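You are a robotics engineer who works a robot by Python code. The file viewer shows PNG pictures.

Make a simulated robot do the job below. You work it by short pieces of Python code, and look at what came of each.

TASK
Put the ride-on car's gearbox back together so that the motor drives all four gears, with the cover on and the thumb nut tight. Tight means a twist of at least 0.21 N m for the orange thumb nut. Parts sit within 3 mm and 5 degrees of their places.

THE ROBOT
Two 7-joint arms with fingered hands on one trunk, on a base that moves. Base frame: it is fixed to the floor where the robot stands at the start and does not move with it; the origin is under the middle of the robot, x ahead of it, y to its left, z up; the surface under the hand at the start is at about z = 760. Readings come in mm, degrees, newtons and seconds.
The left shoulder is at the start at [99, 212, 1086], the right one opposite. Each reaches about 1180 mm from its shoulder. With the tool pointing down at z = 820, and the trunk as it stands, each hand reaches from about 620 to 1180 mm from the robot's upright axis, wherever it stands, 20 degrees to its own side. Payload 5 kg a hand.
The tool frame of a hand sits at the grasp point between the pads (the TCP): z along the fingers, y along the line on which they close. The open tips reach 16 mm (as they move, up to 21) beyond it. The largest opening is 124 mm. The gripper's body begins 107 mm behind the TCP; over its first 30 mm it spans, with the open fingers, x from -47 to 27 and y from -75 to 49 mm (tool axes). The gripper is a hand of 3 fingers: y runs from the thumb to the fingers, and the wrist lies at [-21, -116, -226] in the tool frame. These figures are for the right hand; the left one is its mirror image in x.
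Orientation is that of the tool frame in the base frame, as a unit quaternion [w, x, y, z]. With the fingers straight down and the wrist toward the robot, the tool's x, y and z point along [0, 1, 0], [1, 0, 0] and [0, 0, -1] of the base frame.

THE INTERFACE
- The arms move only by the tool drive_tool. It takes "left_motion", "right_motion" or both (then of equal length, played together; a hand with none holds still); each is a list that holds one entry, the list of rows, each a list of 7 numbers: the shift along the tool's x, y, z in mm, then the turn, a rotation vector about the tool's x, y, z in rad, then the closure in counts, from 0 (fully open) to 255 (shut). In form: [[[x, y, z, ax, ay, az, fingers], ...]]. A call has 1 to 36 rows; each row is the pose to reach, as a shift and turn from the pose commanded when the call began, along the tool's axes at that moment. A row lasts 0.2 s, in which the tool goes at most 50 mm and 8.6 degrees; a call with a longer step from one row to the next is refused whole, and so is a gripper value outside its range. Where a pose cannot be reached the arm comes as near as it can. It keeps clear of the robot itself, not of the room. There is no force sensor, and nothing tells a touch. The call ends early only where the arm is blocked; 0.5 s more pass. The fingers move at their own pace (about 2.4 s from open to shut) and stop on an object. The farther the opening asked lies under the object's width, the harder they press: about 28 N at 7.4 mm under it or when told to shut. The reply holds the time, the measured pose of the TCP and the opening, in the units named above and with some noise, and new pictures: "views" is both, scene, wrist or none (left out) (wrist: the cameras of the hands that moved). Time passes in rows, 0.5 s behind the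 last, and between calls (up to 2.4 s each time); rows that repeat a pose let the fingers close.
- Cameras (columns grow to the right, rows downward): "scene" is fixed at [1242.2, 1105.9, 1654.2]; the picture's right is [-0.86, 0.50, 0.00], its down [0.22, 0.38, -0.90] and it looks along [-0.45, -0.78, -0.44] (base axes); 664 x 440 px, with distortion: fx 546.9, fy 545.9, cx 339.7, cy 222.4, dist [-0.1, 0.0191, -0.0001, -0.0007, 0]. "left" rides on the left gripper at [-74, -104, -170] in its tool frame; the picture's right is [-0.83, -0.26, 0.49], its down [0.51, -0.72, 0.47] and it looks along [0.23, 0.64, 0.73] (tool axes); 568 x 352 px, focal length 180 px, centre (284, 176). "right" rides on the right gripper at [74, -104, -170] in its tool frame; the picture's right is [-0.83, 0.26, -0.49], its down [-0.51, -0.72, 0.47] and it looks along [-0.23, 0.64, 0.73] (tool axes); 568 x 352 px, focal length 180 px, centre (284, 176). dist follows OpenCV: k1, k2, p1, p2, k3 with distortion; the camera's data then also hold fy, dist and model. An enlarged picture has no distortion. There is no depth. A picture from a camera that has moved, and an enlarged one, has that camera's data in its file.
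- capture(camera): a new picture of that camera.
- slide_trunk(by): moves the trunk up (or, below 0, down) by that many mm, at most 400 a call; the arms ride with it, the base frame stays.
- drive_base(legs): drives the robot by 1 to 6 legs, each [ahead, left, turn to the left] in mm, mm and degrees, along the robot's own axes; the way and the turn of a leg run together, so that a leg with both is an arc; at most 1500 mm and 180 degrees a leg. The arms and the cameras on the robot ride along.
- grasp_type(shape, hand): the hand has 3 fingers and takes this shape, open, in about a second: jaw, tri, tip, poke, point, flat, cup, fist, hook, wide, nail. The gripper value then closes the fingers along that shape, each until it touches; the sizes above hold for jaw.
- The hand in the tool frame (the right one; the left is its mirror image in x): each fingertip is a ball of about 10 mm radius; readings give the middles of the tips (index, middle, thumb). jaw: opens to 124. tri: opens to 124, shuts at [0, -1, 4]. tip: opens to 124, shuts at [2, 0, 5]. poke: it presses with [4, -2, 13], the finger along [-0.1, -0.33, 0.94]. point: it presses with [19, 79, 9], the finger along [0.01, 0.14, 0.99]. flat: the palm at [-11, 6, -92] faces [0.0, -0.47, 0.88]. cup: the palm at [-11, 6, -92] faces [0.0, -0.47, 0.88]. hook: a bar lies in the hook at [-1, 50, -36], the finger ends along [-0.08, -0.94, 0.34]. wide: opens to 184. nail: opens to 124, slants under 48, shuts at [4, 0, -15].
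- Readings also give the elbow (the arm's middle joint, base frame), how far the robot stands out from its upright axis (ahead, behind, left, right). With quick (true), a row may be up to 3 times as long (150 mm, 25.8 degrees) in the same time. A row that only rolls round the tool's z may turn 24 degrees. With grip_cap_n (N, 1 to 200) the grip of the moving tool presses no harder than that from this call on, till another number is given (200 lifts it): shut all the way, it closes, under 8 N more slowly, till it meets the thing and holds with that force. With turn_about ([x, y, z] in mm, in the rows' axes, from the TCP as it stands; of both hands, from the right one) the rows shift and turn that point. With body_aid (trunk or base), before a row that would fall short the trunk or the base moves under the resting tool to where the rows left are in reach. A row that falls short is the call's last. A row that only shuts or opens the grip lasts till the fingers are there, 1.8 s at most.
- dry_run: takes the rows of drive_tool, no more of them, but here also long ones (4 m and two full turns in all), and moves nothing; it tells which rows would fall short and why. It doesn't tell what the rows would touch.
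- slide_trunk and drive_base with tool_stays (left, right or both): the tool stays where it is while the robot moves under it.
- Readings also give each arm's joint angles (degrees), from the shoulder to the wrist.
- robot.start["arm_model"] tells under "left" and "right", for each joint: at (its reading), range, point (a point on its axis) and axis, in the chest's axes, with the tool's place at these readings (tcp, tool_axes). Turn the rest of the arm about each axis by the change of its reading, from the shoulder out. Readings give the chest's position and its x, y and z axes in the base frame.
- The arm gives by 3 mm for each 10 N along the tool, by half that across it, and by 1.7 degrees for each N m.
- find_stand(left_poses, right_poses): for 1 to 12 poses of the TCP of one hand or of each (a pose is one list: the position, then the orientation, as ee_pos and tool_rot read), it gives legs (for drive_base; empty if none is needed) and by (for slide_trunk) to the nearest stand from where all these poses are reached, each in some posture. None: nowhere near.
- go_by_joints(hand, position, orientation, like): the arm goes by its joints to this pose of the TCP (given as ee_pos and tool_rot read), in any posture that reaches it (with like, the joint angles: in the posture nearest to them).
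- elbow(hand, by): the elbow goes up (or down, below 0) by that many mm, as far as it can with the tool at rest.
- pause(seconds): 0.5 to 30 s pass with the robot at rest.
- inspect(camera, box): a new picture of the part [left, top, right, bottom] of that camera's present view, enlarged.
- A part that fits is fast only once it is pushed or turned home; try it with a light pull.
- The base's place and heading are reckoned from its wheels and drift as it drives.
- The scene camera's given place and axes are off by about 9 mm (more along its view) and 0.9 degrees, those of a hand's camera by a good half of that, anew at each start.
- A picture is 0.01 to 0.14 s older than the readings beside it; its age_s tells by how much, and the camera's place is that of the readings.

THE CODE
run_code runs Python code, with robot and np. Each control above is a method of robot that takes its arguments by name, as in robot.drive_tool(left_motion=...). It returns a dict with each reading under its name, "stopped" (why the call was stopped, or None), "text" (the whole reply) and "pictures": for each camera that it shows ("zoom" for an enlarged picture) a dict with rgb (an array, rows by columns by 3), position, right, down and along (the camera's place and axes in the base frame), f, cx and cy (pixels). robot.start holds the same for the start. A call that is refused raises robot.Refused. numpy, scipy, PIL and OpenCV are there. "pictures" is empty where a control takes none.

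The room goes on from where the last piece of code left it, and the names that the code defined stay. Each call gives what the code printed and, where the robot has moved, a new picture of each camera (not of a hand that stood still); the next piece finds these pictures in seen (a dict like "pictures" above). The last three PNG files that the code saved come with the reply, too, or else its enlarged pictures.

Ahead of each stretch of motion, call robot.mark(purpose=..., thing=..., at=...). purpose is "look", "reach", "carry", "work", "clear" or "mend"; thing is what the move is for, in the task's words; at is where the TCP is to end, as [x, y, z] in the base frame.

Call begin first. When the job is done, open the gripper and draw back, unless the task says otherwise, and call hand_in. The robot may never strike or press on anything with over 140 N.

Request:
begin()

```text
The code runs in /workdir/runs/start0.
clock: 0.0
left_ee_pos: [687.3, -95.1, 1116.7]
left_tool_rot: [0.0, 0.707, 0.707, -0.001]
left_finger_gap: 123.7
left_shape: jaw
left_fingertips: [[-8.8, 70.8, 3.6], [15.9, 72.2, 4.3], [0.2, -71.8, 1.9]]
left_joint angles: [128.5, 15.7, -59.8, 106.6, 60.5, -115.2, 75.1]
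left_elbow: [569.6, 309.6, 1122.2]
right_ee_pos: [471.0, -698.4, 1090.8]
right_tool_rot: [0.0, 0.707, 0.707, 0.0]
right_finger_gap: 123.5
right_shape: jaw
right_fingertips: [[9.3, 70.9, 4.1], [-15.9, 72.1, 4.5], [0.5, -72.2, 1.8]]
right_joint angles: [24.5, 71.5, 64.2, 105.8, 81.8, -106.6, -1.0]
right_elbow: [90.9, -677.1, 965.0]
trunk travel left (down, up): [-275.0, 288.0]
robot x, y, heading: [1.4, 2.6, -0.3]
stands out: [783.0, 297.0, 393.0, 789.0]
chest position: [83.1, -0.0, 1098.7]
chest axes: [[0.8074, 0.0, -0.59], [0.0, 1.0, 0.0], [0.59, 0.0, 0.8074]]
at 0 s; pictures: scene, right, left
```

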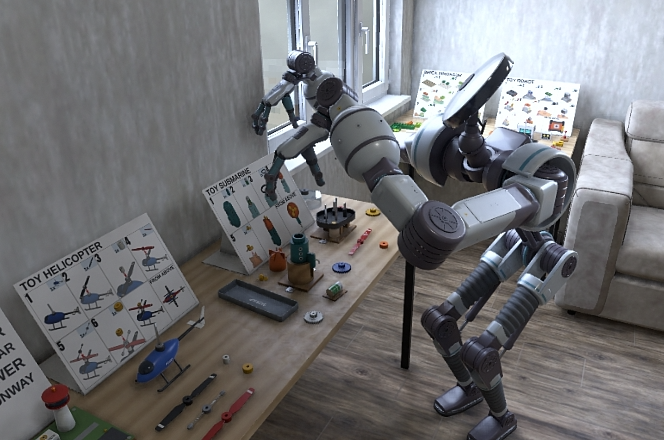

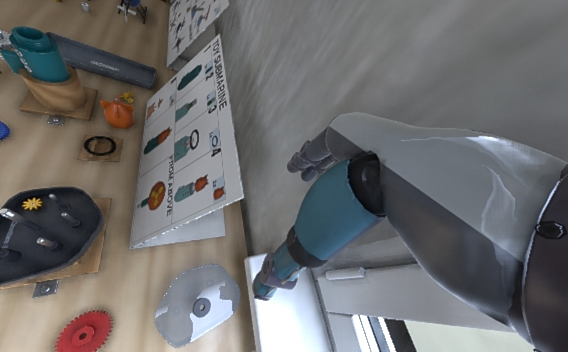

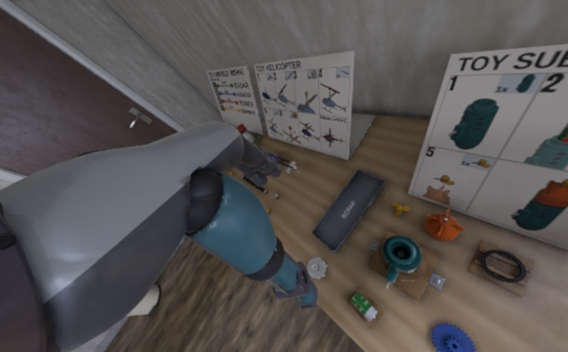

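```python
import json
from PIL import Image
def save(p,name):
    Image.fromarray(p['rgb']).save(name)
print(robot.start.keys())
for k,v in robot.start['pictures'].items():
    print(k,{a:b for a,b in v.items() if a!='rgb'})
print(robot.start['arm_model'])
r=robot.inspect(camera='scene',box=[280,180,400,260]); print(r['text']); save(r['pictures']['zoom'],'z1.png')
r=robot.inspect(camera='scene',box=[250,230,400,330]); save(r['pictures']['zoom'],'z2.png')
r=robot.inspect(camera='right',box=[0,150,260,352]); save(r['pictures']['zoom'],'z3.png')
```

```text
dict_keys(['stopped', 'text', 'clock', 'left_ee_pos', 'left_tool_rot', 'left_finger_gap', 'left_shape', 'left_fingertips', 'left_joint angles', 'left_elbow', 'right_ee_pos', 'right_tool_rot', 'right_finger_gap', 'right_shape', 'right_fingertips', 'right_joint angles', 'right_elbow', 'trunk travel left (down, up)', 'robot x, y, heading', 'stands out', 'chest position', 'chest axes', 'pictures', 'arm_model'])
scene {'position': array([1242.2, 1105.9, 1654.2]), 'right': array([-0.8649,  0.5019,  0.    ]), 'down': array([ 0.2196,  0.3784, -0.8992]), 'along': array([-0.4513, -0.7778, -0.4375]), 'f': 546.9, 'cx': 339.7, 'cy': 222.4, 'fy': 545.9, 'dist': array([-0.1   ,  0.0191, -0.0001, -0.0007,  0.    ]), 'model': 'radial', 'age_s': 0.087}
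right {'position': array([ 367.6, -623.8, 1261.3]), 'right': array([ 0.2616, -0.8309,  0.4913]), 'down': array([-0.7223, -0.5061, -0.4715]), 'along': array([ 0.6403, -0.2315, -0.7324]), 'f': 180.2, 'cx': 284.0, 'cy': 176.0, 'age_s': 0.038}
left {'position': array([ 584. , -169.1, 1286.9]), 'right': array([-0.2602, -0.8314, -0.491 ]), 'down': array([-0.7223,  0.5051, -0.4725]), 'along': array([ 0.6408,  0.2317, -0.7319]), 'f': 180.2, 'cx': 284.0, 'cy': 176.0, 'age_s': 0.045}
{'left': {'at': [128.46, 15.73, -59.78, 106.6, 60.54, -115.17, 75.08], 'range': [[-66.0, 170.0], [-23.0, 147.0], [-147.0, 147.0], [2.0, 144.0], [-164.0, 164.0], [-115.0, 115.0], [-172.0, 172.0]], 'point': [[20.0, 127.9, 0.0], [20.0, 211.7, 0.0], [128.2, 250.6, 85.9], [375.9, 311.5, 305.8], [352.5, 188.7, 380.9], [250.6, -73.9, 484.9], [303.2, -73.9, 468.9]], 'axis': [[0.0, -1.0, 0.0], [-0.622, 0.0, 0.783], [-0.7537, -0.271, -0.5987], [0.6443, -0.4844, -0.5918], [0.3395, 0.8745, -0.3463], [-0.2798, -0.2575, -0.9249], [-0.9571, -0.0001, 0.2896]], 'slides': [False, False, False, False, False, False, False], 'tcp': [477.1, -95.2, 371.1], 'tool_axes': [[-0.0001, 1.0, -0.0001], [0.8073, 0.0001, 0.5901], [0.5901, 0.0, -0.8073]]}, 'right': {'at': [24.47, 71.48, 64.25, 105.84, 81.79, -106.6, -0.98], 'range': [[-66.0, 170.0], [-23.0, 147.0], [-147.0, 147.0], [2.0, 144.0], [-164.0, 164.0], [-115.0, 115.0], [-172.0, 172.0]], 'point': [[20.0, -128.0, 0.0], [20.0, -211.7, 0.0], [38.9, -347.8, -41.5], [84.4, -675.6, -104.0], [90.0, -713.5, 36.7], [91.3, -718.4, 337.0], [143.9, -718.4, 321.0]], 'axis': [[0.0, -1.0, 0.0], [-0.9102, 0.0, -0.4142], [0.1316, -0.9482, -0.2892], [-0.9904, -0.138, 0.0019], [0.0042, -0.0164, 0.9999], [-0.0048, -0.9999, -0.0164], [0.9571, 0.0001, -0.2898]], 'slides': [False, False, False, False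, False, False, False], 'tcp': [317.8, -697.1, 223.2], 'tool_axes': [[-0.0001, 1.0, 0.0001], [0.8074, 0.0001, 0.59], [0.59, 0.0001, -0.8074]]}}
5.49 times; it has an f, cx and cy of its own
at 0 s; pictures: z1.png, z2.png, z3.png
```

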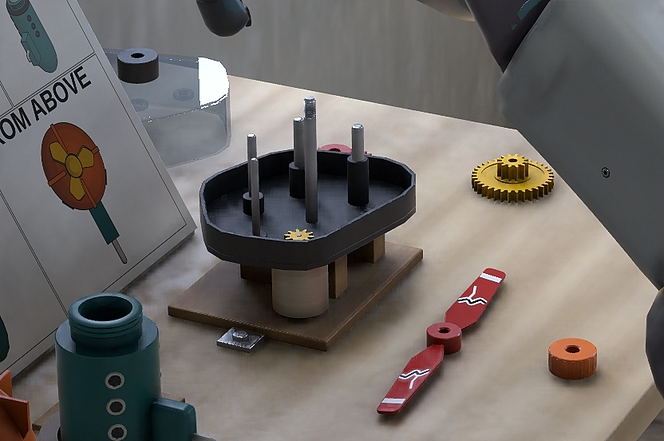

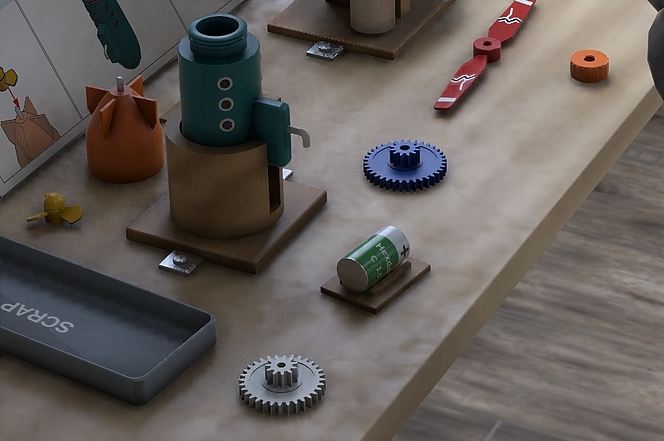

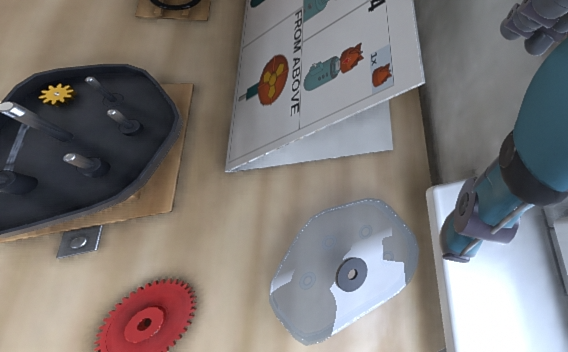

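```python
Z={}
def zoom(cam,box,name):
    r=robot.inspect(camera=cam,box=box); p=r['pictures']['zoom']; Z[name]=p; save(p,name+'.png'); print(name,r['text'],{a:b for a,b in p.items() if a!='rgb'}); return p
zoom('scene',[300,190,370,245],'s_box')
zoom('right',[0,175,120,300],'r_box')
zoom('right',[40,250,260,352],'r_cov')
```

```text
s_box 7.99 times; it has an f, cx and cy of its own {'position': array([1242.2, 1105.9, 1654.2]), 'right': array([-0.8649,  0.5019,  0.    ]), 'down': array([ 0.2196,  0.3784, -0.8992]), 'along': array([-0.4513, -0.7778, -0.4375]), 'f': 4370.3, 'cx': 369.6, 'cy': 259.3, 'age_s': 0.087}
r_box 2.82 times; it has an f, cx and cy of its own {'position': array([ 367.6, -623.8, 1261.3]), 'right': array([ 0.2616, -0.8309,  0.4913]), 'down': array([-0.7223, -0.5061, -0.4715]), 'along': array([ 0.6403, -0.2315, -0.7324]), 'f': 507.5, 'cx': 799.7, 'cy': 2.8, 'age_s': 0.038}
r_cov 2.58 times; it has an f, cx and cy of its own {'position': array([ 367.6, -623.8, 1261.3]), 'right': array([ 0.2616, -0.8309,  0.4913]), 'down': array([-0.7223, -0.5061, -0.4715]), 'along': array([ 0.6403, -0.2315, -0.7324]), 'f': 465.3, 'cx': 630.0, 'cy': -102.4, 'age_s': 0.038}
at 0 s; pictures: s_box.png, r_box.png, r_cov.png
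```

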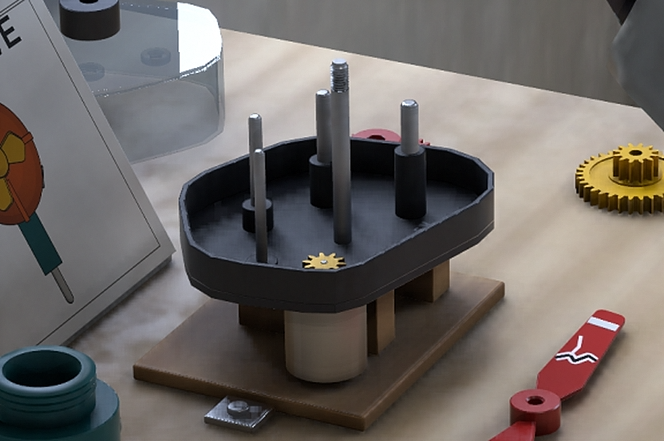

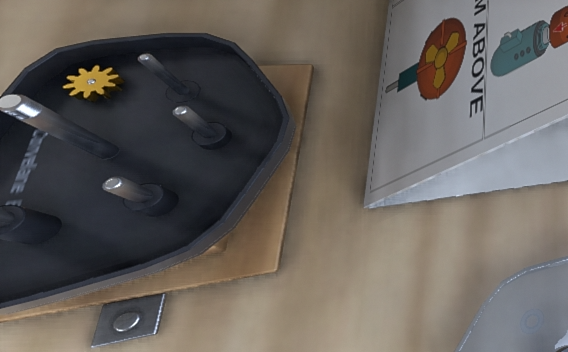

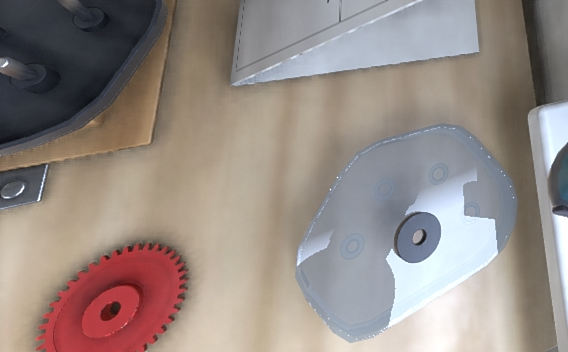

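```python
zoom('scene',[294,302,334,332],'s_white')
zoom('scene',[322,254,362,284],'s_blue')
zoom('scene',[353,198,393,228],'s_yellow')
```

```text
s_white 14.46 times; it has an f, cx and cy of its own {'position': array([1242.2, 1105.9, 1654.2]), 'right': array([-0.8649,  0.5019,  0.    ]), 'down': array([ 0.2196,  0.3784, -0.8992]), 'along': array([-0.4513, -0.7778, -0.4375]), 'f': 7908.7, 'cx': 704.8, 'cy': -1155.2, 'age_s': 0.087}
s_blue 14.63 times; it has an f, cx and cy of its own {'position': array([1242.2, 1105.9, 1654.2]), 'right': array([-0.8649,  0.5019,  0.    ]), 'down': array([ 0.2196,  0.3784, -0.8992]), 'along': array([-0.4513, -0.7778, -0.4375]), 'f': 7999.6, 'cx': 298.4, 'cy': -463.5, 'age_s': 0.087}
s_yellow 14.63 times; it has an f, cx and cy of its own {'position': array([1242.2, 1105.9, 1654.2]), 'right': array([-0.8649,  0.5019,  0.    ]), 'down': array([ 0.2196,  0.3784, -0.8992]), 'along': array([-0.4513, -0.7778, -0.4375]), 'f': 7999.6, 'cx': -156.1, 'cy': 358.2, 'age_s': 0.087}
at 0 s; pictures: s_white.png, s_blue.png, s_yellow.png
```

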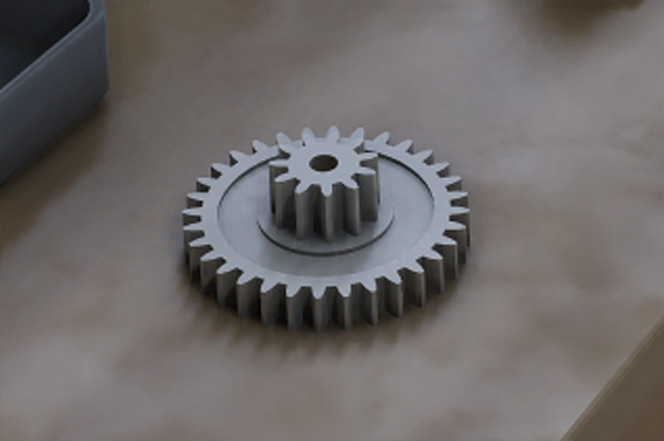

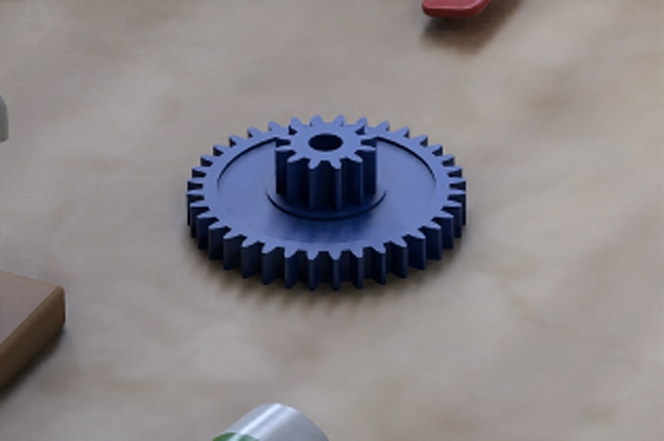

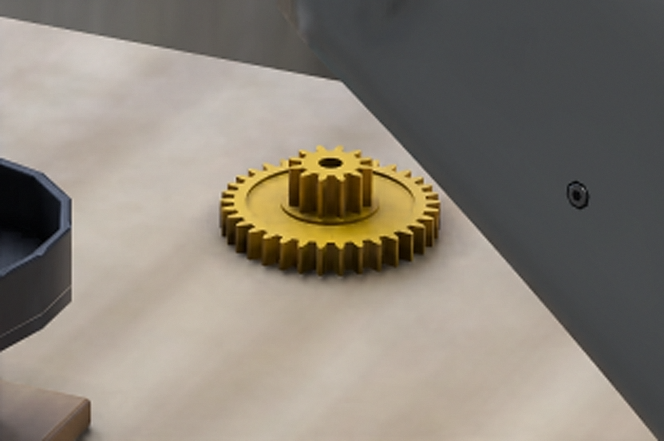

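```python
zoom('left',[286,248,346,290],'l_white')
zoom('left',[420,310,490,352],'l_blue')
zoom('scene',[364,230,404,260],'s_nut')
```

```text
l_white 8.38 times; it has an f, cx and cy of its own {'position': array([ 584. , -169.1, 1286.9]), 'right': array([-0.2602, -0.8314, -0.491 ]), 'down': array([-0.7223,  0.5051, -0.4725]), 'along': array([ 0.6408,  0.2317, -0.7319]), 'f': 1510.4, 'cx': 15.8, 'cy': -603.4, 'age_s': 0.045}
l_blue 8.11 times; it has an f, cx and cy of its own {'position': array([ 584. , -169.1, 1286.9]), 'right': array([-0.2602, -0.8314, -0.491 ]), 'down': array([-0.7223,  0.5051, -0.4725]), 'along': array([ 0.6408,  0.2317, -0.7319]), 'f': 1462.3, 'cx': -1103.5, 'cy': -1076.1, 'age_s': 0.045}
s_nut 14.63 times; it has an f, cx and cy of its own {'position': array([1242.2, 1105.9, 1654.2]), 'right': array([-0.8649,  0.5019,  0.    ]), 'down': array([ 0.2196,  0.3784, -0.8992]), 'along': array([-0.4513, -0.7778, -0.4375]), 'f': 7999.6, 'cx': -317.5, 'cy': -111.5, 'age_s': 0.087}
at 0 s; pictures: l_white.png, l_blue.png, s_nut.png
```

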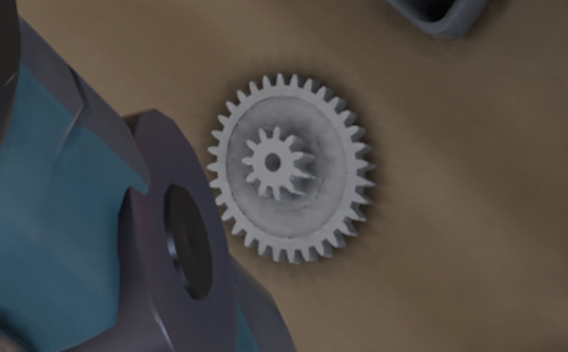

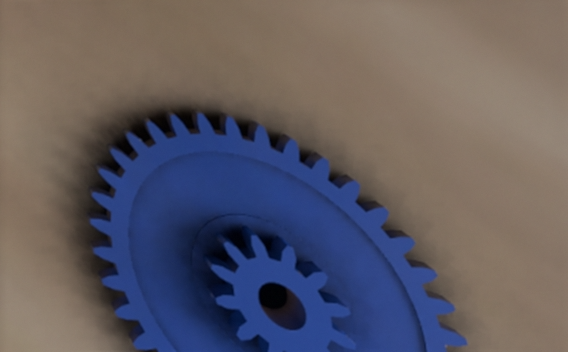

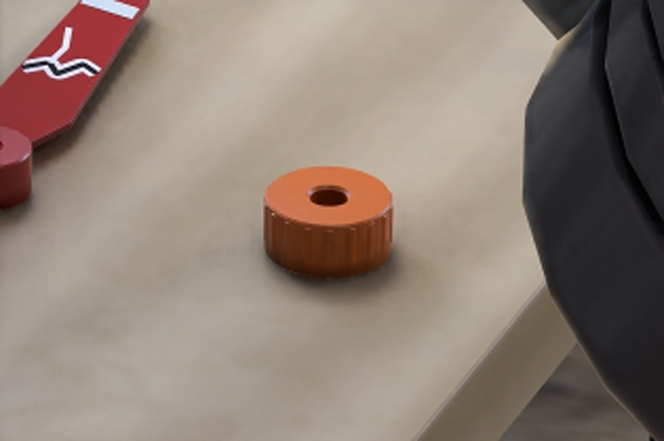

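```python
import cv2
from scipy.spatial.transform import Rotation as Rot
np.set_printoptions(precision=2,suppress=True,linewidth=160)
def ray(p,u,v):
    x=(u-p['cx'])/p['f']; y=(v-p['cy'])/p.get('fy',p['f'])
    if 'dist' in p:
        K=np.array([[p['f'],0,p['cx']],[0,p.get('fy',p['f']),p['cy']],[0,0,1]])
        x,y=cv2.undistortPoints(np.array([[[u,v]]],float),K,np.array(p['dist']))[0,0]
    d=p['right']*x+p['down']*y+p['along']; return np.array(p['position']),d/np.linalg.norm(d)
def onz(p,u,v,z):
    o,d=ray(p,u,v); return o+d*(z-o[2])/d[2]
def proj(p,X):
    d=np.array(X,float)-p['position']; z=d@p['along']
    return np.stack([p['cx']+p['f']*(d@p['right'])/z,p['cy']+p['f']*(d@p['down'])/z],-1)
def tri(obs):
    A=np.zeros((3,3));b=np.zeros(3);R=[]
    for p,u,v in obs:
        o,d=ray(p,u,v);M=np.eye(3)-np.outer(d,d);A+=M;b+=M@o;R.append((o,M))
    X=np.linalg.solve(A,b); return X,[round(float(np.linalg.norm(M@(X-o))),1) for o,M in R]
print('white',tri([(Z['s_white'],323,162),(Z['l_white'],273,162)]))
print('blue',tri([(Z['s_blue'],325,142),(Z['l_blue'],276,297)]))
print('stud',tri([(Z['s_box'],340,62),(Z['r_box'],10,102)]))
print('pinion',tri([(Z['s_box'],324,259),(Z['r_box'],91,81)]))
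print('p1',tri([(Z['s_box'],259,151),(Z['r_box'],144,58)]))
print('p2',tri([(Z['s_box'],254,116),(Z['r_box'],180,111)]))
print('p3',tri([(Z['s_box'],323,93),(Z['r_box'],112,184)]))
print('cover',tri([(Z['s_box'],88,-10),(Z['r_cov'],419,236)]))
for n,u,v,z in [('s_white',323,162,785),('s_blue',325,142,785),('s_yellow',331,162,785),('s_nut',328,195,775)]:
    X=onz(Z[n],u,v,z); print(n,X,np.linalg.norm(X-Z[n]['position'])/Z[n]['f'])
print(onz(Z['r_cov'],112,309,780),onz(Z['l_white'],273,162,785),onz(Z['l_blue'],276,297,785))
```

```text
white (array([690.35,   0.38, 777.94]), [5.4, 5.4])
blue (array([ 490.42, -190.73,  778.23]), [6.3, 6.3])
stud (array([ 384.9 , -404.77,  903.12]), [3.9, 3.9])
pinion (array([ 411.27, -374.19,  827.8 ]), [4.5, 4.5])
p1 (array([ 425.58, -404.91,  870.46]), [4.2, 4.2])
p2 (array([ 409.63, -437.87,  870.73]), [3.9, 3.9])
p3 (array([ 371.18, -443.93,  870.66]), [3.8, 3.8])
cover (array([ 362.6 , -695.84,  829.47]), [4.3, 4.3])
s_white [690.17  12.1  785.  ] 0.18994396047492093
s_blue [ 489.92 -179.24  785.  ] 0.2155412088311749
s_yellow [ 176.53 -476.9   785.  ] 0.26210813666301147
s_nut [ 287.14 -240.61  775.  ] 0.23380608020486093
[ 285.44 -553.99  780.  ] [693.64  -4.45 785.  ] [ 497.36 -193.09  785.  ]
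at 0 s; pictures: none, as the robot has not moved
```

```python
S0=robot.start['pictures']['scene']
for n,u,v,z in [('edge1',255,432,760),('edge2',398,243,760),('leg',405,366,0),('sofa1',565,312,0),('sofa2',660,330,0),('foot1',445,410,0),('foot2',480,437,0),('table2',578,160,760),('wall',200,262,760)]:
    print(n,onz(S0,u,v,z))
zoom('right',[230,120,400,320],'r_fing')
zoom('scene',[240,70,350,210],'s_hands')
zoom('scene',[380,180,664,440],'s_floor')
for i in range(3):
    r=robot.capture(camera='right'); print(r.keys(), {a:b for a,b in r['pictures']['right'].items() if a!='rgb'})
print(r['text'])
```

```text
edge1 [982.16 302.09 760.  ]
edge2 [ 226.89 -240.51  760.  ]
leg [  25.58 -403.53    0.  ]
sofa1 [-946.81 -309.53    0.  ]
sofa2 [-1240.85    57.63     0.  ]
foot1 [ 44.93 -99.02   0.  ]
foot2 [20.7  83.73 -0.  ]
table2 [-1075.68  -503.55   760.  ]
wall [ 863.88 -456.55  760.  ]
r_fing 1.76 times; it has an f, cx and cy of its own {'position': array([ 367.6, -623.8, 1261.3]), 'right': array([ 0.26, -0.83,  0.49]), 'down': array([-0.72, -0.51, -0.47]), 'along': array([ 0.64, -0.23, -0.73]), 'f': 317.2, 'cx': 229.4, 'cy': 98.6, 'age_s': 0.038}
s_hands 3.11 times; it has an f, cx and cy of its own {'position': array([1242.2, 1105.9, 1654.2]), 'right': array([-0.86,  0.5 ,  0.  ]), 'down': array([ 0.22,  0.38, -0.9 ]), 'along': array([-0.45, -0.78, -0.44]), 'f': 1698.5, 'cx': 472.2, 'cy': 479.1, 'age_s': 0.087}
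s_floor 1.61 times; it has an f, cx and cy of its own {'position': array([1242.2, 1105.9, 1654.2]), 'right': array([-0.86,  0.5 ,  0.  ]), 'down': array([ 0.22,  0.38, -0.9 ]), 'along': array([-0.45, -0.78, -0.44]), 'f': 879.6, 'cx': 84.9, 'cy': 70.8, 'age_s': 0.087}
dict_keys(['stopped', 'text', 'taken', 'pictures']) {'position': array([ 367.6, -623.8, 1261.3]), 'right': array([ 0.26, -0.83,  0.49]), 'down': array([-0.72, -0.51, -0.47]), 'along': array([ 0.64, -0.23, -0.73]), 'f': 180.2, 'cx': 284.0, 'cy': 176.0, 'age_s': 0.038}
dict_keys(['stopped', 'text', 'taken', 'pictures']) {'position': array([ 367.6, -623.8, 1261.3]), 'right': array([ 0.26, -0.83,  0.49]), 'down': array([-0.72, -0.51, -0.47]), 'along': array([ 0.64, -0.23, -0.73]), 'f': 180.2, 'cx': 284.0, 'cy': 176.0, 'age_s': 0.038}
dict_keys(['stopped', 'text', 'taken', 'pictures']) {'position': array([ 367.6, -623.8, 1261.3]), 'right': array([ 0.26, -0.83,  0.49]), 'down': array([-0.72, -0.51, -0.47]), 'along': array([ 0.64, -0.23, -0.73]), 'f': 180.2, 'cx': 284.0, 'cy': 176.0, 'age_s': 0.038}
taken
at 0 s; pictures: r_fing.png, s_hands.png, s_floor.png
```

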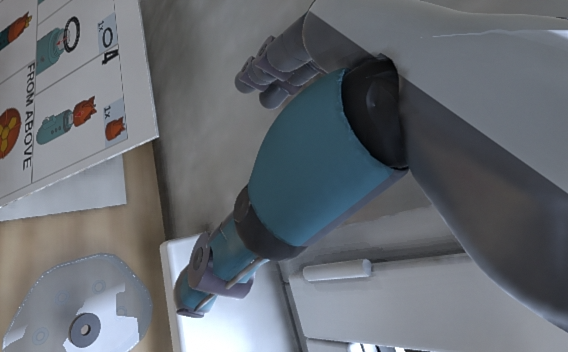

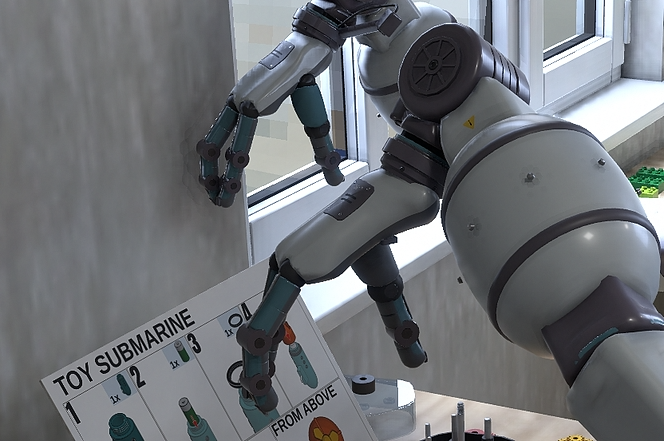

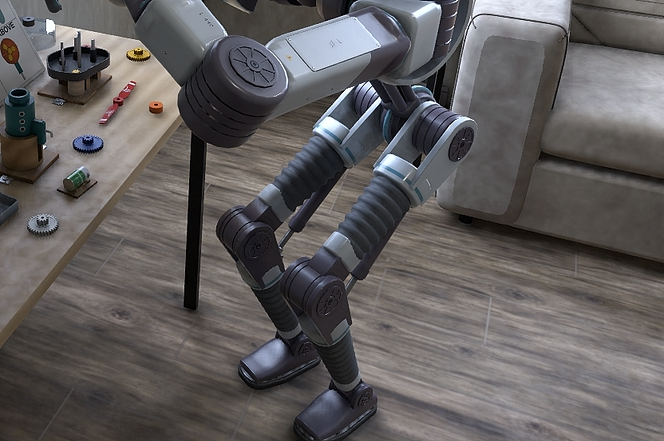

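```python
from scipy.optimize import least_squares
AM=robot.start['arm_model']
def fk(hand,q,full=False):
    m=AM[hand]; R=np.eye(3); t=np.zeros(3); pts=[]
    for i in range(7):
        p=np.array(m['point'][i]); a=np.array(m['axis'][i]); a=a/np.linalg.norm(a)
        pts.append(R@p+t)
        Ri=Rot.from_rotvec(a*np.radians(q[i]-m['at'][i])).as_matrix()
        t=R@(p-Ri@p)+t; R=R@Ri
    P=R@np.array(m['tcp'])+t; A=R@np.array(m['tool_axes']).T
    return (P,A,pts) if full else (P,A)
def Rdown(yaw):
    c,s=np.cos(np.radians(yaw)),np.sin(np.radians(yaw))
    return np.array([[-s,c,0],[c,s,0],[0,0,-1.]]).T
def Rz(a): return Rot.from_euler('z',a,degrees=True).as_matrix()
CH0=np.array(robot.start['chest position']); CA0=np.array(robot.start['chest axes']).T
def ik(hand,P,R,base,q0,dz=0):
    B=Rz(base[2]); c=B@(CH0+[0,0,dz])+[base[0],base[1],0]; A=B@CA0
    Pc=A.T@(np.array(P)-c); Rc=A.T@R
    rg=np.array(AM[hand]['range']); mid=rg.mean(1); hw=(rg[:,1]-rg[:,0])/2
    def f(q):
        p,a=fk(hand,q); return np.r_[p-Pc,200*Rot.from_matrix(a.T@Rc).as_rotvec(),0.5*((q-mid)/hw)**3]
    s=least_squares(f,np.clip(q0,rg[:,0]+.1,rg[:,1]-.1),bounds=(rg[:,0],rg[:,1]),max_nfev=60)
    p,a,pts=fk(hand,s.x,True)
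    return s.x,np.linalg.norm(s.fun[:6]),np.min(np.minimum(s.x-rg[:,0],rg[:,1]-s.x)),A@pts[3]+c
R0=robot.start['pictures']['right']
print('back edge',onz(R0,243,230,760),onz(R0,254,340,760),'board foot',onz(R0,131,248,760),onz(R0,150,100,760))
print('board top',tri([(R0,243,197),(S0,273,152)]))
print('p4',onz(Z['s_box'],409,101,870.6))
keys={'white':([693,-4,785],-40),'p1':([425,-405,845],-48),'yellow':([180,-490,785],-70),'p2':([410,-438,855],-84),'blue':([497,-193,785],-50),'red':([285,-554,785],-60),'p4':([343,-410,875],-70),'cover':([363,-696,820],-60),'nut':([290,-250,775],-50),'hi':([385,-405,980],-54)}
q0=np.array(robot.start['right_joint angles'])
for base in [(0,0,0),(-100,140,-30),(-60,200,-45),(30,270,-45),(100,300,-54),(0,250,-30)]:
    print(base)
    for k,(P,y) in keys.items():
        q,e,mg,el=ik('right',P,Rdown(y),base,q0); print('  ',k,q.round(0),round(e,1),round(mg),el.round(0))
```

```text
back edge [ 552.93 -722.54  760.  ] [ 343.16 -847.08  760.  ] board foot [ 416.15 -521.97  760.  ] [ 786.09 -289.28  760.  ]
board top (array([ 502.04, -651.36, 1018.47]), [0.3, 0.3])
p4 [ 338.38 -417.03  870.6 ]
(0, 0, 0)
   white [ -62.  147.   90.  119.   50. -102.  121.] 36.6 0 [ 515. -442. 1024.]
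   p1 [  29.   73.   16.  144.   60. -115.   88.] 59.2 0 [ 118. -671.  951.]
   yellow [  -2.   17.   80.  144.   58. -115.   40.] 107.8 0 [-173. -387.  733.]
   p2 [ -66.   89.  103.  144.   72. -115.  132.] 36.9 0 [ 124. -691. 1090.]
   blue [ 136.   46. -114.  144.   64. -108.  148.] 15.9 0 [ 452. -534. 1132.]
   red [   8.   27.   63.  144.   38. -115.   38.] 47.3 0 [ -79. -457.  715.]
   p4 [ -66.   86.  109.  144.   83. -115.  117.] 91.0 0 [  98. -691. 1099.]
   cover [ -8.  45.  65. 132.  41. -96.  50.] 0.0 12 [-109. -573.  849.]
   nut [ 146.   19. -137.  144.   95.  -95.  172.] 141.8 0 [ 541. -345. 1218.]
   hi [ -66.   86.  130.  144.   90. -115.   98.] 59.6 0 [  95. -691. 1111.]
(-100, 140, -30)
   white [122.  -1. -94.  85.  49. -90.  98.] 0.0 22 [ 315. -291. 1049.]
   p1 [-27. 130.  56. 122.  58. -70.  97.] 0.0 17 [ -28. -546. 1217.]
   yellow [ 67.  83. -41. 139.  42. -91.  94.] 0.0 5 [-297. -535. 1028.]
   p2 [-24. 138.  51. 116.  71. -85. 126.] 0.0 9 [  20. -520. 1256.]
   blue [-63. 147.  90. 121.  45. -96. 105.] 19.7 0 [ 124. -500. 1019.]
   red [-14. 113.  32. 123.  50. -64.  97.] 0.0 21 [-184. -556. 1194.]
   p4 [-12. 132.  42. 130.  67. -78. 120.] 0.0 14 [ -54. -520. 1295.]
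   cover [-10. 130.  20.  98.  70. -42.  85.] 0.0 17 [ -81. -530. 1280.]
   nut [ 103.   51.  -81.  144.   40. -109.  104.] 9.6 0 [ -27. -547.  963.]
   hi [ -9. 129.  52. 124.  74. -76.  95.] 0.0 18 [ -85. -521. 1301.]
(-60, 200, -45)
   white [120. -11. -93.  83.  47. -87.  91.] 0.0 12 [ 275. -256. 1035.]
   p1 [-35. 141.  65. 113.  59. -66.  87.] 0.0 6 [ -66. -481. 1197.]
   yellow [102.  70. -73. 130.  43. -87.  85.] 0.0 14 [-317. -460. 1013.]
   p2 [-37. 146.  68. 108.  65. -88. 115.] 0.0 1 [ -24. -472. 1197.]
   blue [  98.   16.  -70.  114.   29. -108.   81.] 0.0 7 [  83. -387.  873.]
   red [-29. 127.  48. 113.  54. -57.  89.] 0.0 20 [-193. -484. 1197.]
   p4 [-29. 138.  63. 122.  63. -81. 107.] 0.0 9 [-106. -477. 1229.]
   cover [-27. 141.  40.  85.  76. -41.  71.] 0.0 6 [ -89. -472. 1238.]
   nut [  99.   44.  -77.  140.   36. -103.   89.] 0.0 4 [-121. -472.  929.]
   hi [-24. 138.  69. 116.  72. -75.  85.] 0.0 9 [-116. -465. 1264.]
(30, 270, -45)
   white [  89.   -4.  -64.  100.   15. -108.   64.] 0.0 7 [ 270. -179.  812.]
   p1 [-26. 131.  53. 117.  60. -58.  82.] 0.0 16 [ -78. -409. 1222.]
   yellow [ -4. 106.  22. 127.  48. -61.  88.] 0.0 17 [-289. -356. 1176.]
   p2 [-24. 138.  51. 113.  67. -76. 112.] 0.0 9 [ -25. -400. 1252.]
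   blue [111.  34. -84. 125.  41. -97.  91.] 0.0 18 [  68. -402.  979.]
   red [ 91.  68. -57. 111.  48. -73.  58.] 0.0 33 [-226. -384.  984.]
   p4 [-18. 127.  49. 125.  62. -72. 100.] 0.0 19 [-125. -395. 1248.]
   cover [-20. 138.  26.  83.  87. -31.  60.] 0.0 9 [ -38. -397. 1262.]
   nut [ 74.  56. -47. 144.  35. -99.  70.] 5.7 0 [-179. -358.  871.]
   hi [ -6. 130.  47. 120.  76. -62.  79.] 0.0 17 [-128. -366. 1312.]
(100, 300, -54)
   white [120.   1. -94. 106.  46. -89.  93.] 0.0 24 [ 291. -272. 1034.]
   p1 [-26. 135.  53. 116.  62. -52.  77.] 0.0 12 [ -80. -357. 1232.]
   yellow [-11. 112.  29. 122.  51. -54.  83.] 0.0 22 [-272. -294. 1194.]
   p2 [-27. 140.  55. 112.  65. -74. 107.] 0.0 7 [ -34. -358. 1242.]
   blue [  98.   30.  -71.  127.   34. -101.   77.] 0.0 14 [  41. -340.  893.]
   red [ 94.  62. -58. 107.  49. -71.  49.] 0.0 37 [-210. -325.  966.]
   p4 [-20. 129.  51. 123.  62. -68.  94.] 0.0 18 [-133. -341. 1247.]
   cover [-29. 140.  40.  77.  88. -34.  48.] 0.0 7 [ -40. -364. 1221.]
   nut [ 73.  56. -46. 144.  36. -93.  63.] 0.0 0 [-210. -285.  870.]
   hi [ -9. 132.  51. 118.  77. -58.  72.] 0.0 15 [-131. -313. 1310.]
(0, 250, -30)
   white [116.  17. -89. 105.  44. -96.  96.] 0.0 19 [ 329. -303. 1008.]
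   p1 [ -1. 124.  22. 124.  59. -52.  92.] 0.0 20 [ -44. -417. 1290.]
   yellow [  4.  64.  35. 133.  40. -88.  62.] 0.0 11 [-306. -325.  910.]
   p2 [ -3. 133.  23. 120.  70. -68. 120.] 0.0 14 [  15. -397. 1326.]
   blue [ 107.   48.  -79.  130.   41. -100.   95.] 0.0 14 [  98. -435.  978.]
   red [ 21.  94.   3. 118.  52. -61.  72.] 0.0 26 [-220. -418. 1114.]
   p4 [  4. 113.  25. 131.  61. -75. 103.] 0.0 13 [-120. -426. 1241.]
   cover [ 80.  71. -36.  91.  51. -72.  44.] 0.0 43 [-119. -440.  981.]
   nut [  49.   55.  -15.  144.   38. -108.   65.] 35.7 0 [-130. -365.  818.]
   hi [  9. 114.  33. 126.  73. -71.  80.] 0.0 18 [-130. -416. 1261.]
at 0 s; pictures: none, as the robot has not moved
```

```python
keys['p4']=([338,-417,875],-70)
def sweep(base,P,y0,qs,step):
    q=qs.copy(); y=y0
    while abs(y-y0)<200:
        q2,e,mg,el=ik('right',P,Rdown(y+step),base,q)
        if e>1 or mg<3 or np.abs(q2-q).max()>35: break
        q=q2;y+=step
    return y
for base in [(-100,330,0),(-120,300,-15),(-100,330,-25),(-150,300,-40)]:
    print(base)
    for k,(P,y) in keys.items():
        q,e,mg,el=ik('right',P,Rdown(y),base,q0); print('  ',k,q.round(0),round(e,1),round(mg),el.round(0))
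    q,e,mg,el=ik('right',[385,-405,900],Rdown(-54),base,q0)
    print('  yaw range',sweep(base,[385,-405,900],-54,q,-10),sweep(base,[385,-405,900],-54,q,10))
def quat(R): x,y,z,w=Rot.from_matrix(R).as_quat(); return [w,x,y,z]
r=robot.find_stand(right_poses=[list(map(float,P))+quat(Rdown(y)) for P,y in keys.values()]); print(r['text'])
```

```text
(-100, 330, 0)
   white [-22. 136.  36. 108.  62. -62. 111.] 0.0 11 [ 319. -198. 1253.]
   p1 [  7.  62.  49. 114.  45. -88.  45.] 0.0 27 [ -78. -318.  902.]
   yellow [-14.  40.  72. 119.  40. -87.  45.] 0.0 25 [-257. -215.  856.]
   p2 [   6.   70.   44.  111.   40. -104.   80.] 0.0 11 [ -48. -341.  955.]
   blue [ 35.  84.  -6. 127.  44. -87.  89.] 0.0 17 [  34. -357. 1031.]
   red [ -3.  51.  64. 104.  42. -81.  35.] 0.0 34 [-164. -274.  864.]
   p4 [-13.  62.  66. 121.  45. -98.  66.] 0.0 17 [-138. -320.  949.]
   cover [ 19.  65.  50.  73.  42. -76.  22.] 0.0 39 [ -31. -327.  912.]
   nut [-13.  47.  54. 143.  37. -91.  59.] 0.0 1 [-217. -251.  871.]
   hi [-13.  70.  76. 116.  57. -98.  52.] 0.0 17 [ -90. -344.  996.]
  yaw range -94 96
(-120, 300, -15)
   white [-61. 147.  90.  96.  47. -85.  91.] 6.8 0 [ 265. -261. 1037.]
   p1 [  3. 107.  21. 112.  61. -59.  78.] 0.0 32 [ -88. -397. 1197.]
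   yellow [  2.  58.  45. 123.  38. -90.  58.] 0.0 21 [-295. -306.  880.]
   p2 [  1. 120.  16. 107.  70. -72. 111.] 0.0 27 [ -20. -369. 1272.]
   blue [-20. 130.  36. 120.  56. -66. 113.] 0.0 17 [ 106. -343. 1246.]
   red [ 20.  67.  26. 106.  43. -80.  49.] 0.0 35 [-210. -358.  914.]
   p4 [ 27. 105.   1. 120.  61. -76.  95.] 0.0 24 [-146. -391. 1204.]
   cover [ 71.  77. -27.  76.  54. -67.  40.] 0.0 48 [-104. -402. 1004.]
   nut [ 12.  87.  11. 140.  41. -82.  90.] 0.0 4 [-180. -398. 1054.]
   hi [ 26. 107.  14. 115.  71. -73.  73.] 0.0 29 [-139. -386. 1223.]
  yaw range -164 106
(-100, 330, -25)
   white [-62. 147.  90. 101.  44. -71.  89.] 58.6 0 [ 181. -289. 1027.]
   p1 [ -5. 128.  20. 106.  68. -43.  83.] 0.0 19 [ -51. -334. 1294.]
   yellow [ 12.  73.  25. 118.  43. -81.  65.] 0.0 26 [-314. -314.  961.]
   p2 [-11. 130.  27. 102.  73. -67. 109.] 0.0 17 [ -16. -333. 1285.]
   blue [-33. 134.  53. 115.  55. -69. 105.] 0.0 13 [  70. -340. 1195.]
   red [ 68.  79. -33. 100.  51. -68.  57.] 0.0 44 [-222. -361. 1012.]
   p4 [  1. 116.  24. 114.  65. -67.  95.] 0.0 30 [-136. -353. 1252.]
   cover [ 89.  61. -34.  68.  46. -71.  32.] 0.0 44 [ -75. -365.  958.]
   nut [ 71.  76. -44. 136.  40. -86.  80.] 0.0 8 [-202. -362.  989.]
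   hi [  3. 117.  33. 109.  75. -65.  72.] 0.0 30 [-138. -347. 1267.]
  yaw range -164 146
(-150, 300, -40)
   white [-66. 147.  88. 107.  32. -41.  93.] 223.8 0 [ -43. -367.  997.]
   p1 [-35. 142.  61.  94.  66. -57.  76.] 0.0 5 [ -90. -377. 1199.]
   yellow [-17. 126.  31. 112.  56. -56.  99.] 0.0 21 [-259. -378. 1239.]
   p2 [-40. 146.  68.  88.  65. -82. 102.] 0.0 1 [ -53. -371. 1176.]
   blue [-62. 147.  90. 106.  44. -75.  88.] 43.9 0 [ -39. -370. 1026.]
   red [-25. 135.  36.  93.  67. -43.  82.] 0.0 12 [-166. -381. 1231.]
   p4 [-24. 140.  51. 104.  69. -68.  98.] 0.0 7 [-132. -367. 1258.]
   cover [-40. 143.  53.  57.  88. -44.  48.] 0.0 4 [ -77. -381. 1161.]
   nut [101.  49. -73. 125.  39. -92.  80.] 0.0 19 [-187. -386.  952.]
   hi [-20. 140.  57.  98.  78. -64.  75.] 0.0 7 [-135. -356. 1286.]
  yaw range -74 66
legs: [[-75.0, 75.0, 0.0]]
by: 200.0
at 0 s; pictures: scene
```

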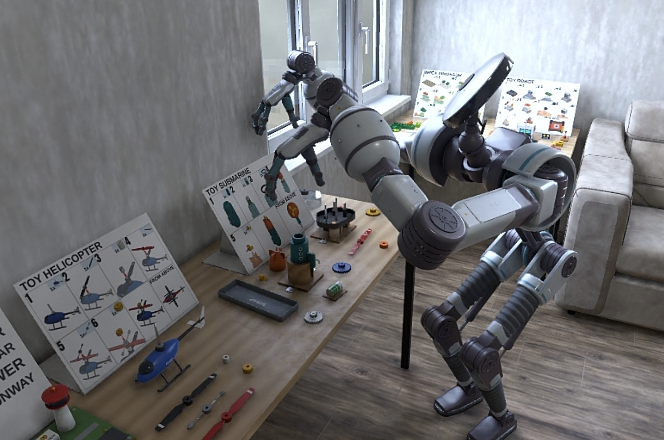

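```python
import time
def mosaic(cam,box,name,s=6.0,show=True):
    W,H=(664,440) if cam=='scene' else (568,352)
    tw,th=W/s,H/s
    l,t,r_,b=box; l=max(l,0);t=max(t,0);r_=min(r_,W);b=min(b,H)
    nx=max(1,int(np.ceil((r_-l)/(tw*0.92)))); ny=max(1,int(np.ceil((b-t)/(th*0.92))))
    xs=np.linspace(l,max(l,r_-tw),nx); ys=np.linspace(t,max(t,b-th),ny)
    tiles=[]
    for y in ys:
        for x in xs:
            x=min(x,W-tw);y=min(y,H-th)
            tiles.append(robot.inspect(camera=cam,box=[float(x),float(y),float(x+tw),float(y+th)])['pictures']['zoom'])
    f=tiles[0]['f']
    cx=max(p['cx']*f/p['f'] for p in tiles); cy=max(p['cy']*f/p['f'] for p in tiles)
    w=int(max((W-p['cx'])*f/p['f']+cx for p in tiles)); h=int(max((H-p['cy'])*f/p['f']+cy for p in tiles))
    acc=np.zeros((h,w,3),np.float32); wt=np.zeros((h,w),np.float32)
    for p in tiles:
        k=f/p['f']; M=np.array([[k,0,cx-k*p['cx']],[0,k,cy-k*p['cy']]])
        hh,ww=p['rgb'].shape[:2]
        m=np.minimum.outer(np.minimum(np.arange(hh)+1,hh-np.arange(hh)),np.minimum(np.arange(ww)+1,ww-np.arange(ww))).astype(np.float32)
        mw=cv2.warpAffine(m,M,(w,h)); acc+=cv2.warpAffine(p['rgb'].astype(np.float32),M,(w,h),flags=cv2.INTER_CUBIC,borderMode=cv2.BORDER_REPLICATE)*mw[...,None]; wt+=mw
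    out={k:v for k,v in tiles[0].items() if k!='rgb'}; out.update(f=f,cx=cx,cy=cy,rgb=np.clip(acc/np.maximum(wt,1e-6)[...,None],0,255).astype(np.uint8),cam=cam)
    Z[name]=out
    if show: save(out,name+'.png')
    return out
t=time.time()
mosaic('right',[0,180,115,295],'A_box'); mosaic('right',[150,255,250,352],'A_cov'); mosaic('right',[45,300,120,352],'A_red')
mosaic('scene',[285,180,390,250],'S_box0',show=False)
print(time.time()-t, {k:Z[k]['rgb'].shape for k in ['A_box','A_cov','A_red']}, Z['A_box']['f'],Z['A_box']['cx'],Z['A_box']['cy'],repr(Z['A_box']['right'].tolist()))
```

```text
10.265623092651367 {'A_box': (689, 689, 3), 'A_cov': (581, 599, 3), 'A_red': (352, 568, 3)} 1080.7 1703.0848182070497 -24.0 [0.2616, -0.8309, 0.4913]
at 0 s; pictures: A_box.png, A_cov.png, A_red.png
```

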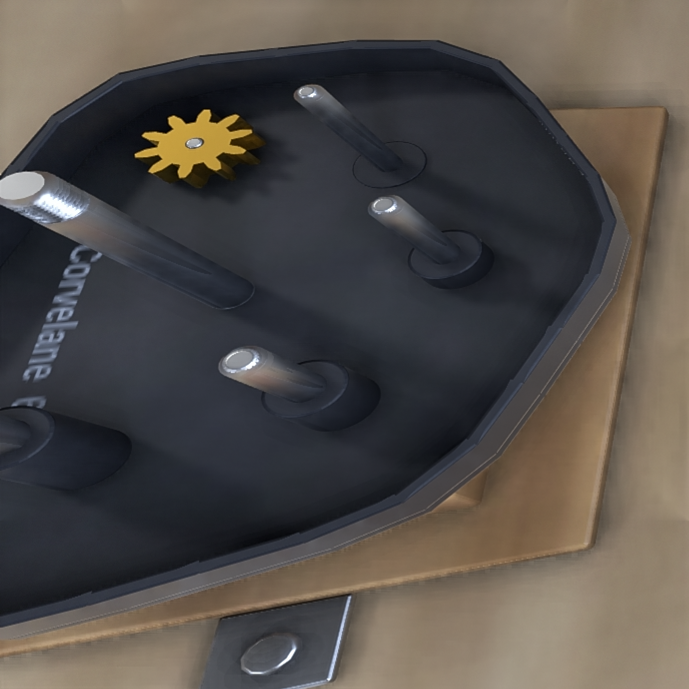

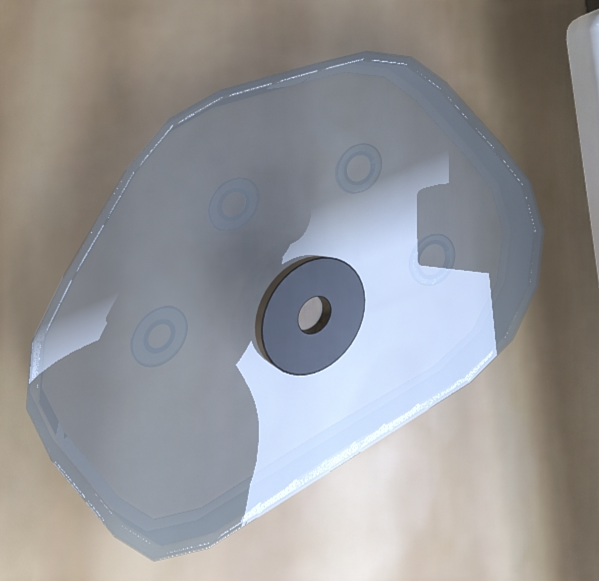

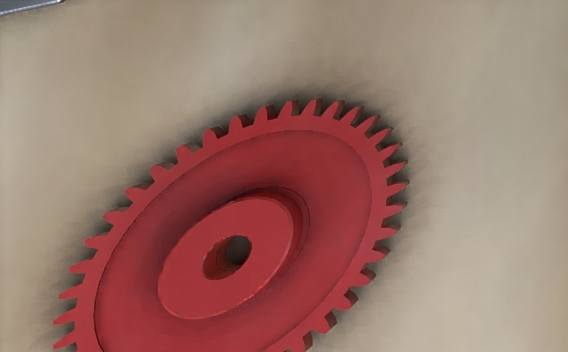

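```python
robot.mark(purpose='reach',thing='white gear',at=[321,-338,1091])
r=robot.drive_base(legs=[[-150,360,0]]); print(r['text']); last=r
```

```text
clock: 3.5
left_ee_pos: [537.3, 261.8, 1117.4]
left_tool_rot: [0.001, 0.706, 0.708, -0.001]
left_finger_gap: 123.7
left_shape: jaw
left_fingertips: [[-8.8, 70.8, 3.6], [15.9, 72.2, 4.3], [0.2, -71.8, 1.9]]
left_joint angles: [128.5, 15.7, -59.8, 106.6, 60.5, -115.2, 75.1]
left_elbow: [420.1, 667.8, 1124.4]
right_ee_pos: [322.1, -339.7, 1091.3]
right_tool_rot: [0.001, 0.706, 0.708, -0.001]
right_finger_gap: 123.6
right_shape: jaw
right_fingertips: [[9.3, 70.9, 4.1], [-15.9, 72.1, 4.5], [0.5, -72.2, 1.8]]
right_joint angles: [24.5, 71.5, 64.3, 105.9, 81.8, -106.6, -1.0]
right_elbow: [-57.7, -319.1, 961.6]
trunk travel left (down, up): [-275.0, 288.0]
robot x, y, heading: [-152.4, 354.4, -0.3]
stands out: [782.0, 298.0, 395.0, 788.0]
chest position: [-66.6, 356.4, 1098.6]
chest axes: [[0.8077, -0.0001, -0.5895], [-0.001, 1.0, -0.0014], [0.5895, 0.0017, 0.8077]]
at 4 s; pictures: scene, right, left
```

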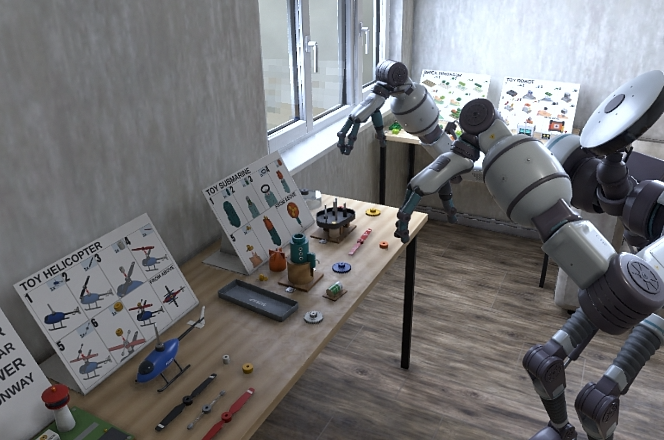

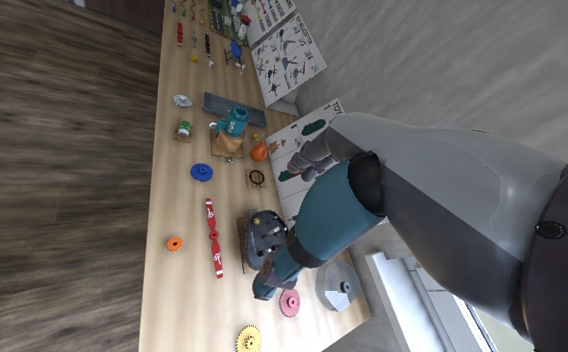

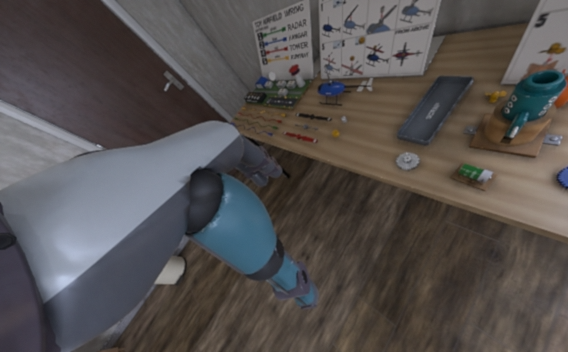

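```python
mosaic('right',[222,200,316,285],'B_box'); mosaic('right',[225,255,365,352],'B_far'); mosaic('right',[160,85,254,200],'B_wb')
mosaic('right',[150,215,244,273],'B_nut',show=False)
mosaic('scene',[285,180,395,255],'S_box',show=False); mosaic('scene',[270,255,380,328],'S_wb',show=False)
mosaic('left',[360,130,454,188],'BL_w',show=False)
STATE={'B':last}
```

```text
at 4 s; pictures: B_box.png, B_far.png, B_wb.png
```

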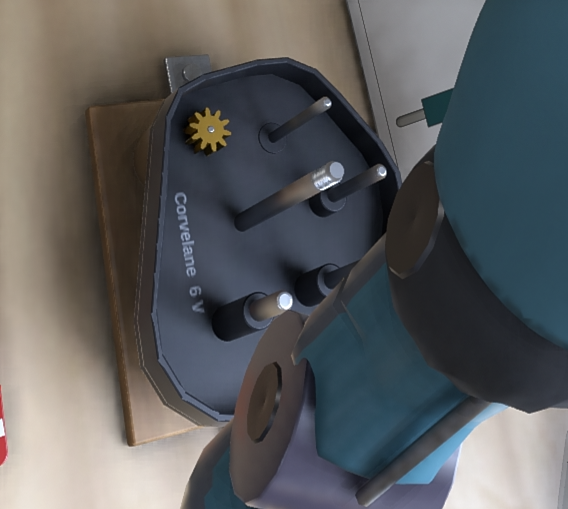

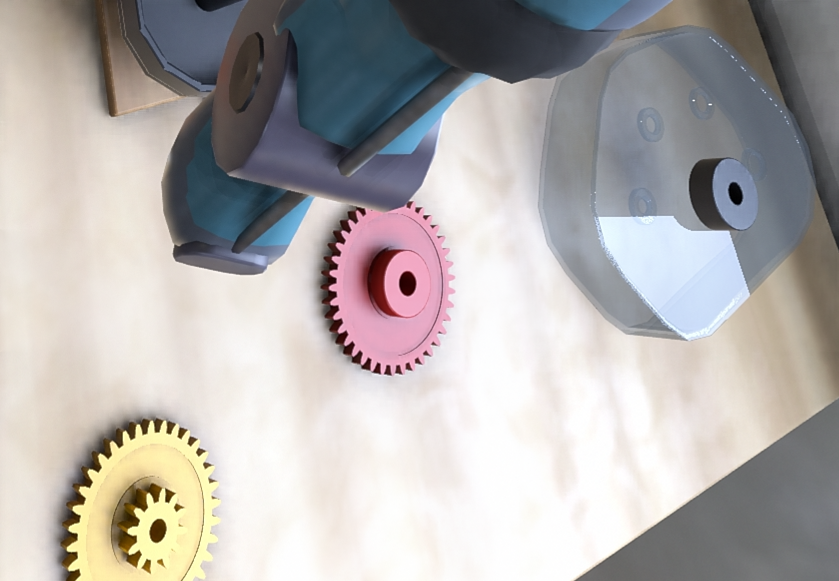

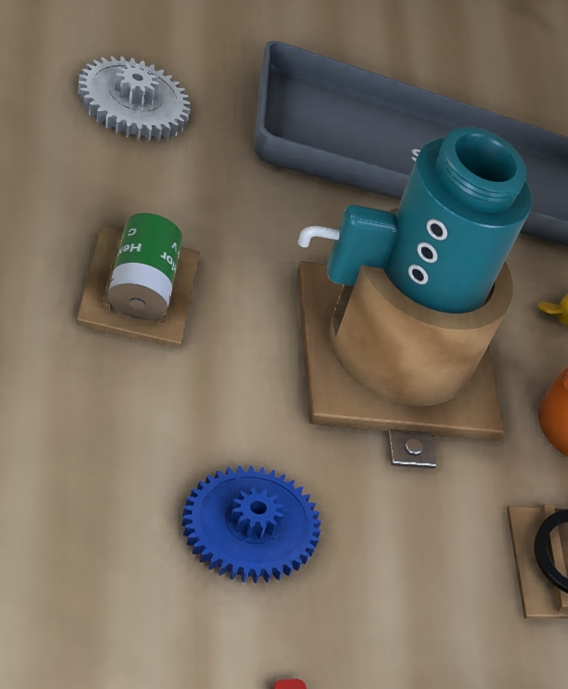

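```python
from PIL import ImageDraw
def crops(items,name='crops.png',h=22,k=4,cols=6):
    n=len(items); rows=(n+cols-1)//cols; w=2*h*k
    im=Image.new('RGB',(cols*w,rows*w))
    for i,(pn,lab,u,v) in enumerate(items):
        M=np.array([[k,0,h*k-k*u],[0,k,h*k-k*v]],float)
        c=Image.fromarray(cv2.warpAffine(Z[pn]['rgb'],M,(w,w),flags=cv2.INTER_CUBIC)); d=ImageDraw.Draw(c); m=h*k
        for a,b in [(-m,-6),(6,m)]:
            d.line([m+a,m,m+b,m],fill=(0,255,0)); d.line([m,m+a,m,m+b],fill=(0,255,0))
        d.point([m,m],fill=(255,0,0))
        d.text((2,2),f'{pn} {lab} {u:.1f},{v:.1f}',fill=(255,255,0)); im.paste(c,((i%cols)*w,(i//cols)*w))
    im.save(name)
OBS=[('A_box','p1',307,93),('A_box','p2',383,205),('A_box','p3',239,359),('A_box','stud',20,186),('A_box','mot',194,143),('A_cov','cov',314,314.5),('A_red','red',226.5,257.5),
('B_box','p1',328,102),('B_box','p2',381,171),('B_box','p4',285,300),('B_box','stud',336,173),('B_box','mot',211.5,129.5),('B_far','cov',735.5,193.5),('B_far','red',407.5,284),('B_far','yellow',158,530.5),('B_wb','white',137.5,77),('B_wb','blue',258.5,508),
('s_box','p1',259,150),('s_box','p2',254.5,115.5),('s_box','p3',323,92),('s_box','p4',409,101.5),('s_box','stud',339.5,62),('s_box','mot',324,258),('s_white','white',323,162),('s_blue','blue',325,142),('s_yellow','yellow',331,162),('s_nut','nut',328,195),('l_white','white',273,162),('l_blue','blue',282,306)]
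crops(OBS)
save(Z['B_nut'],'B_nut.png'); save(Z['S_box'],'S_box.png')
```

```text
at 4 s; pictures: crops.png, B_nut.png, S_box.png
```

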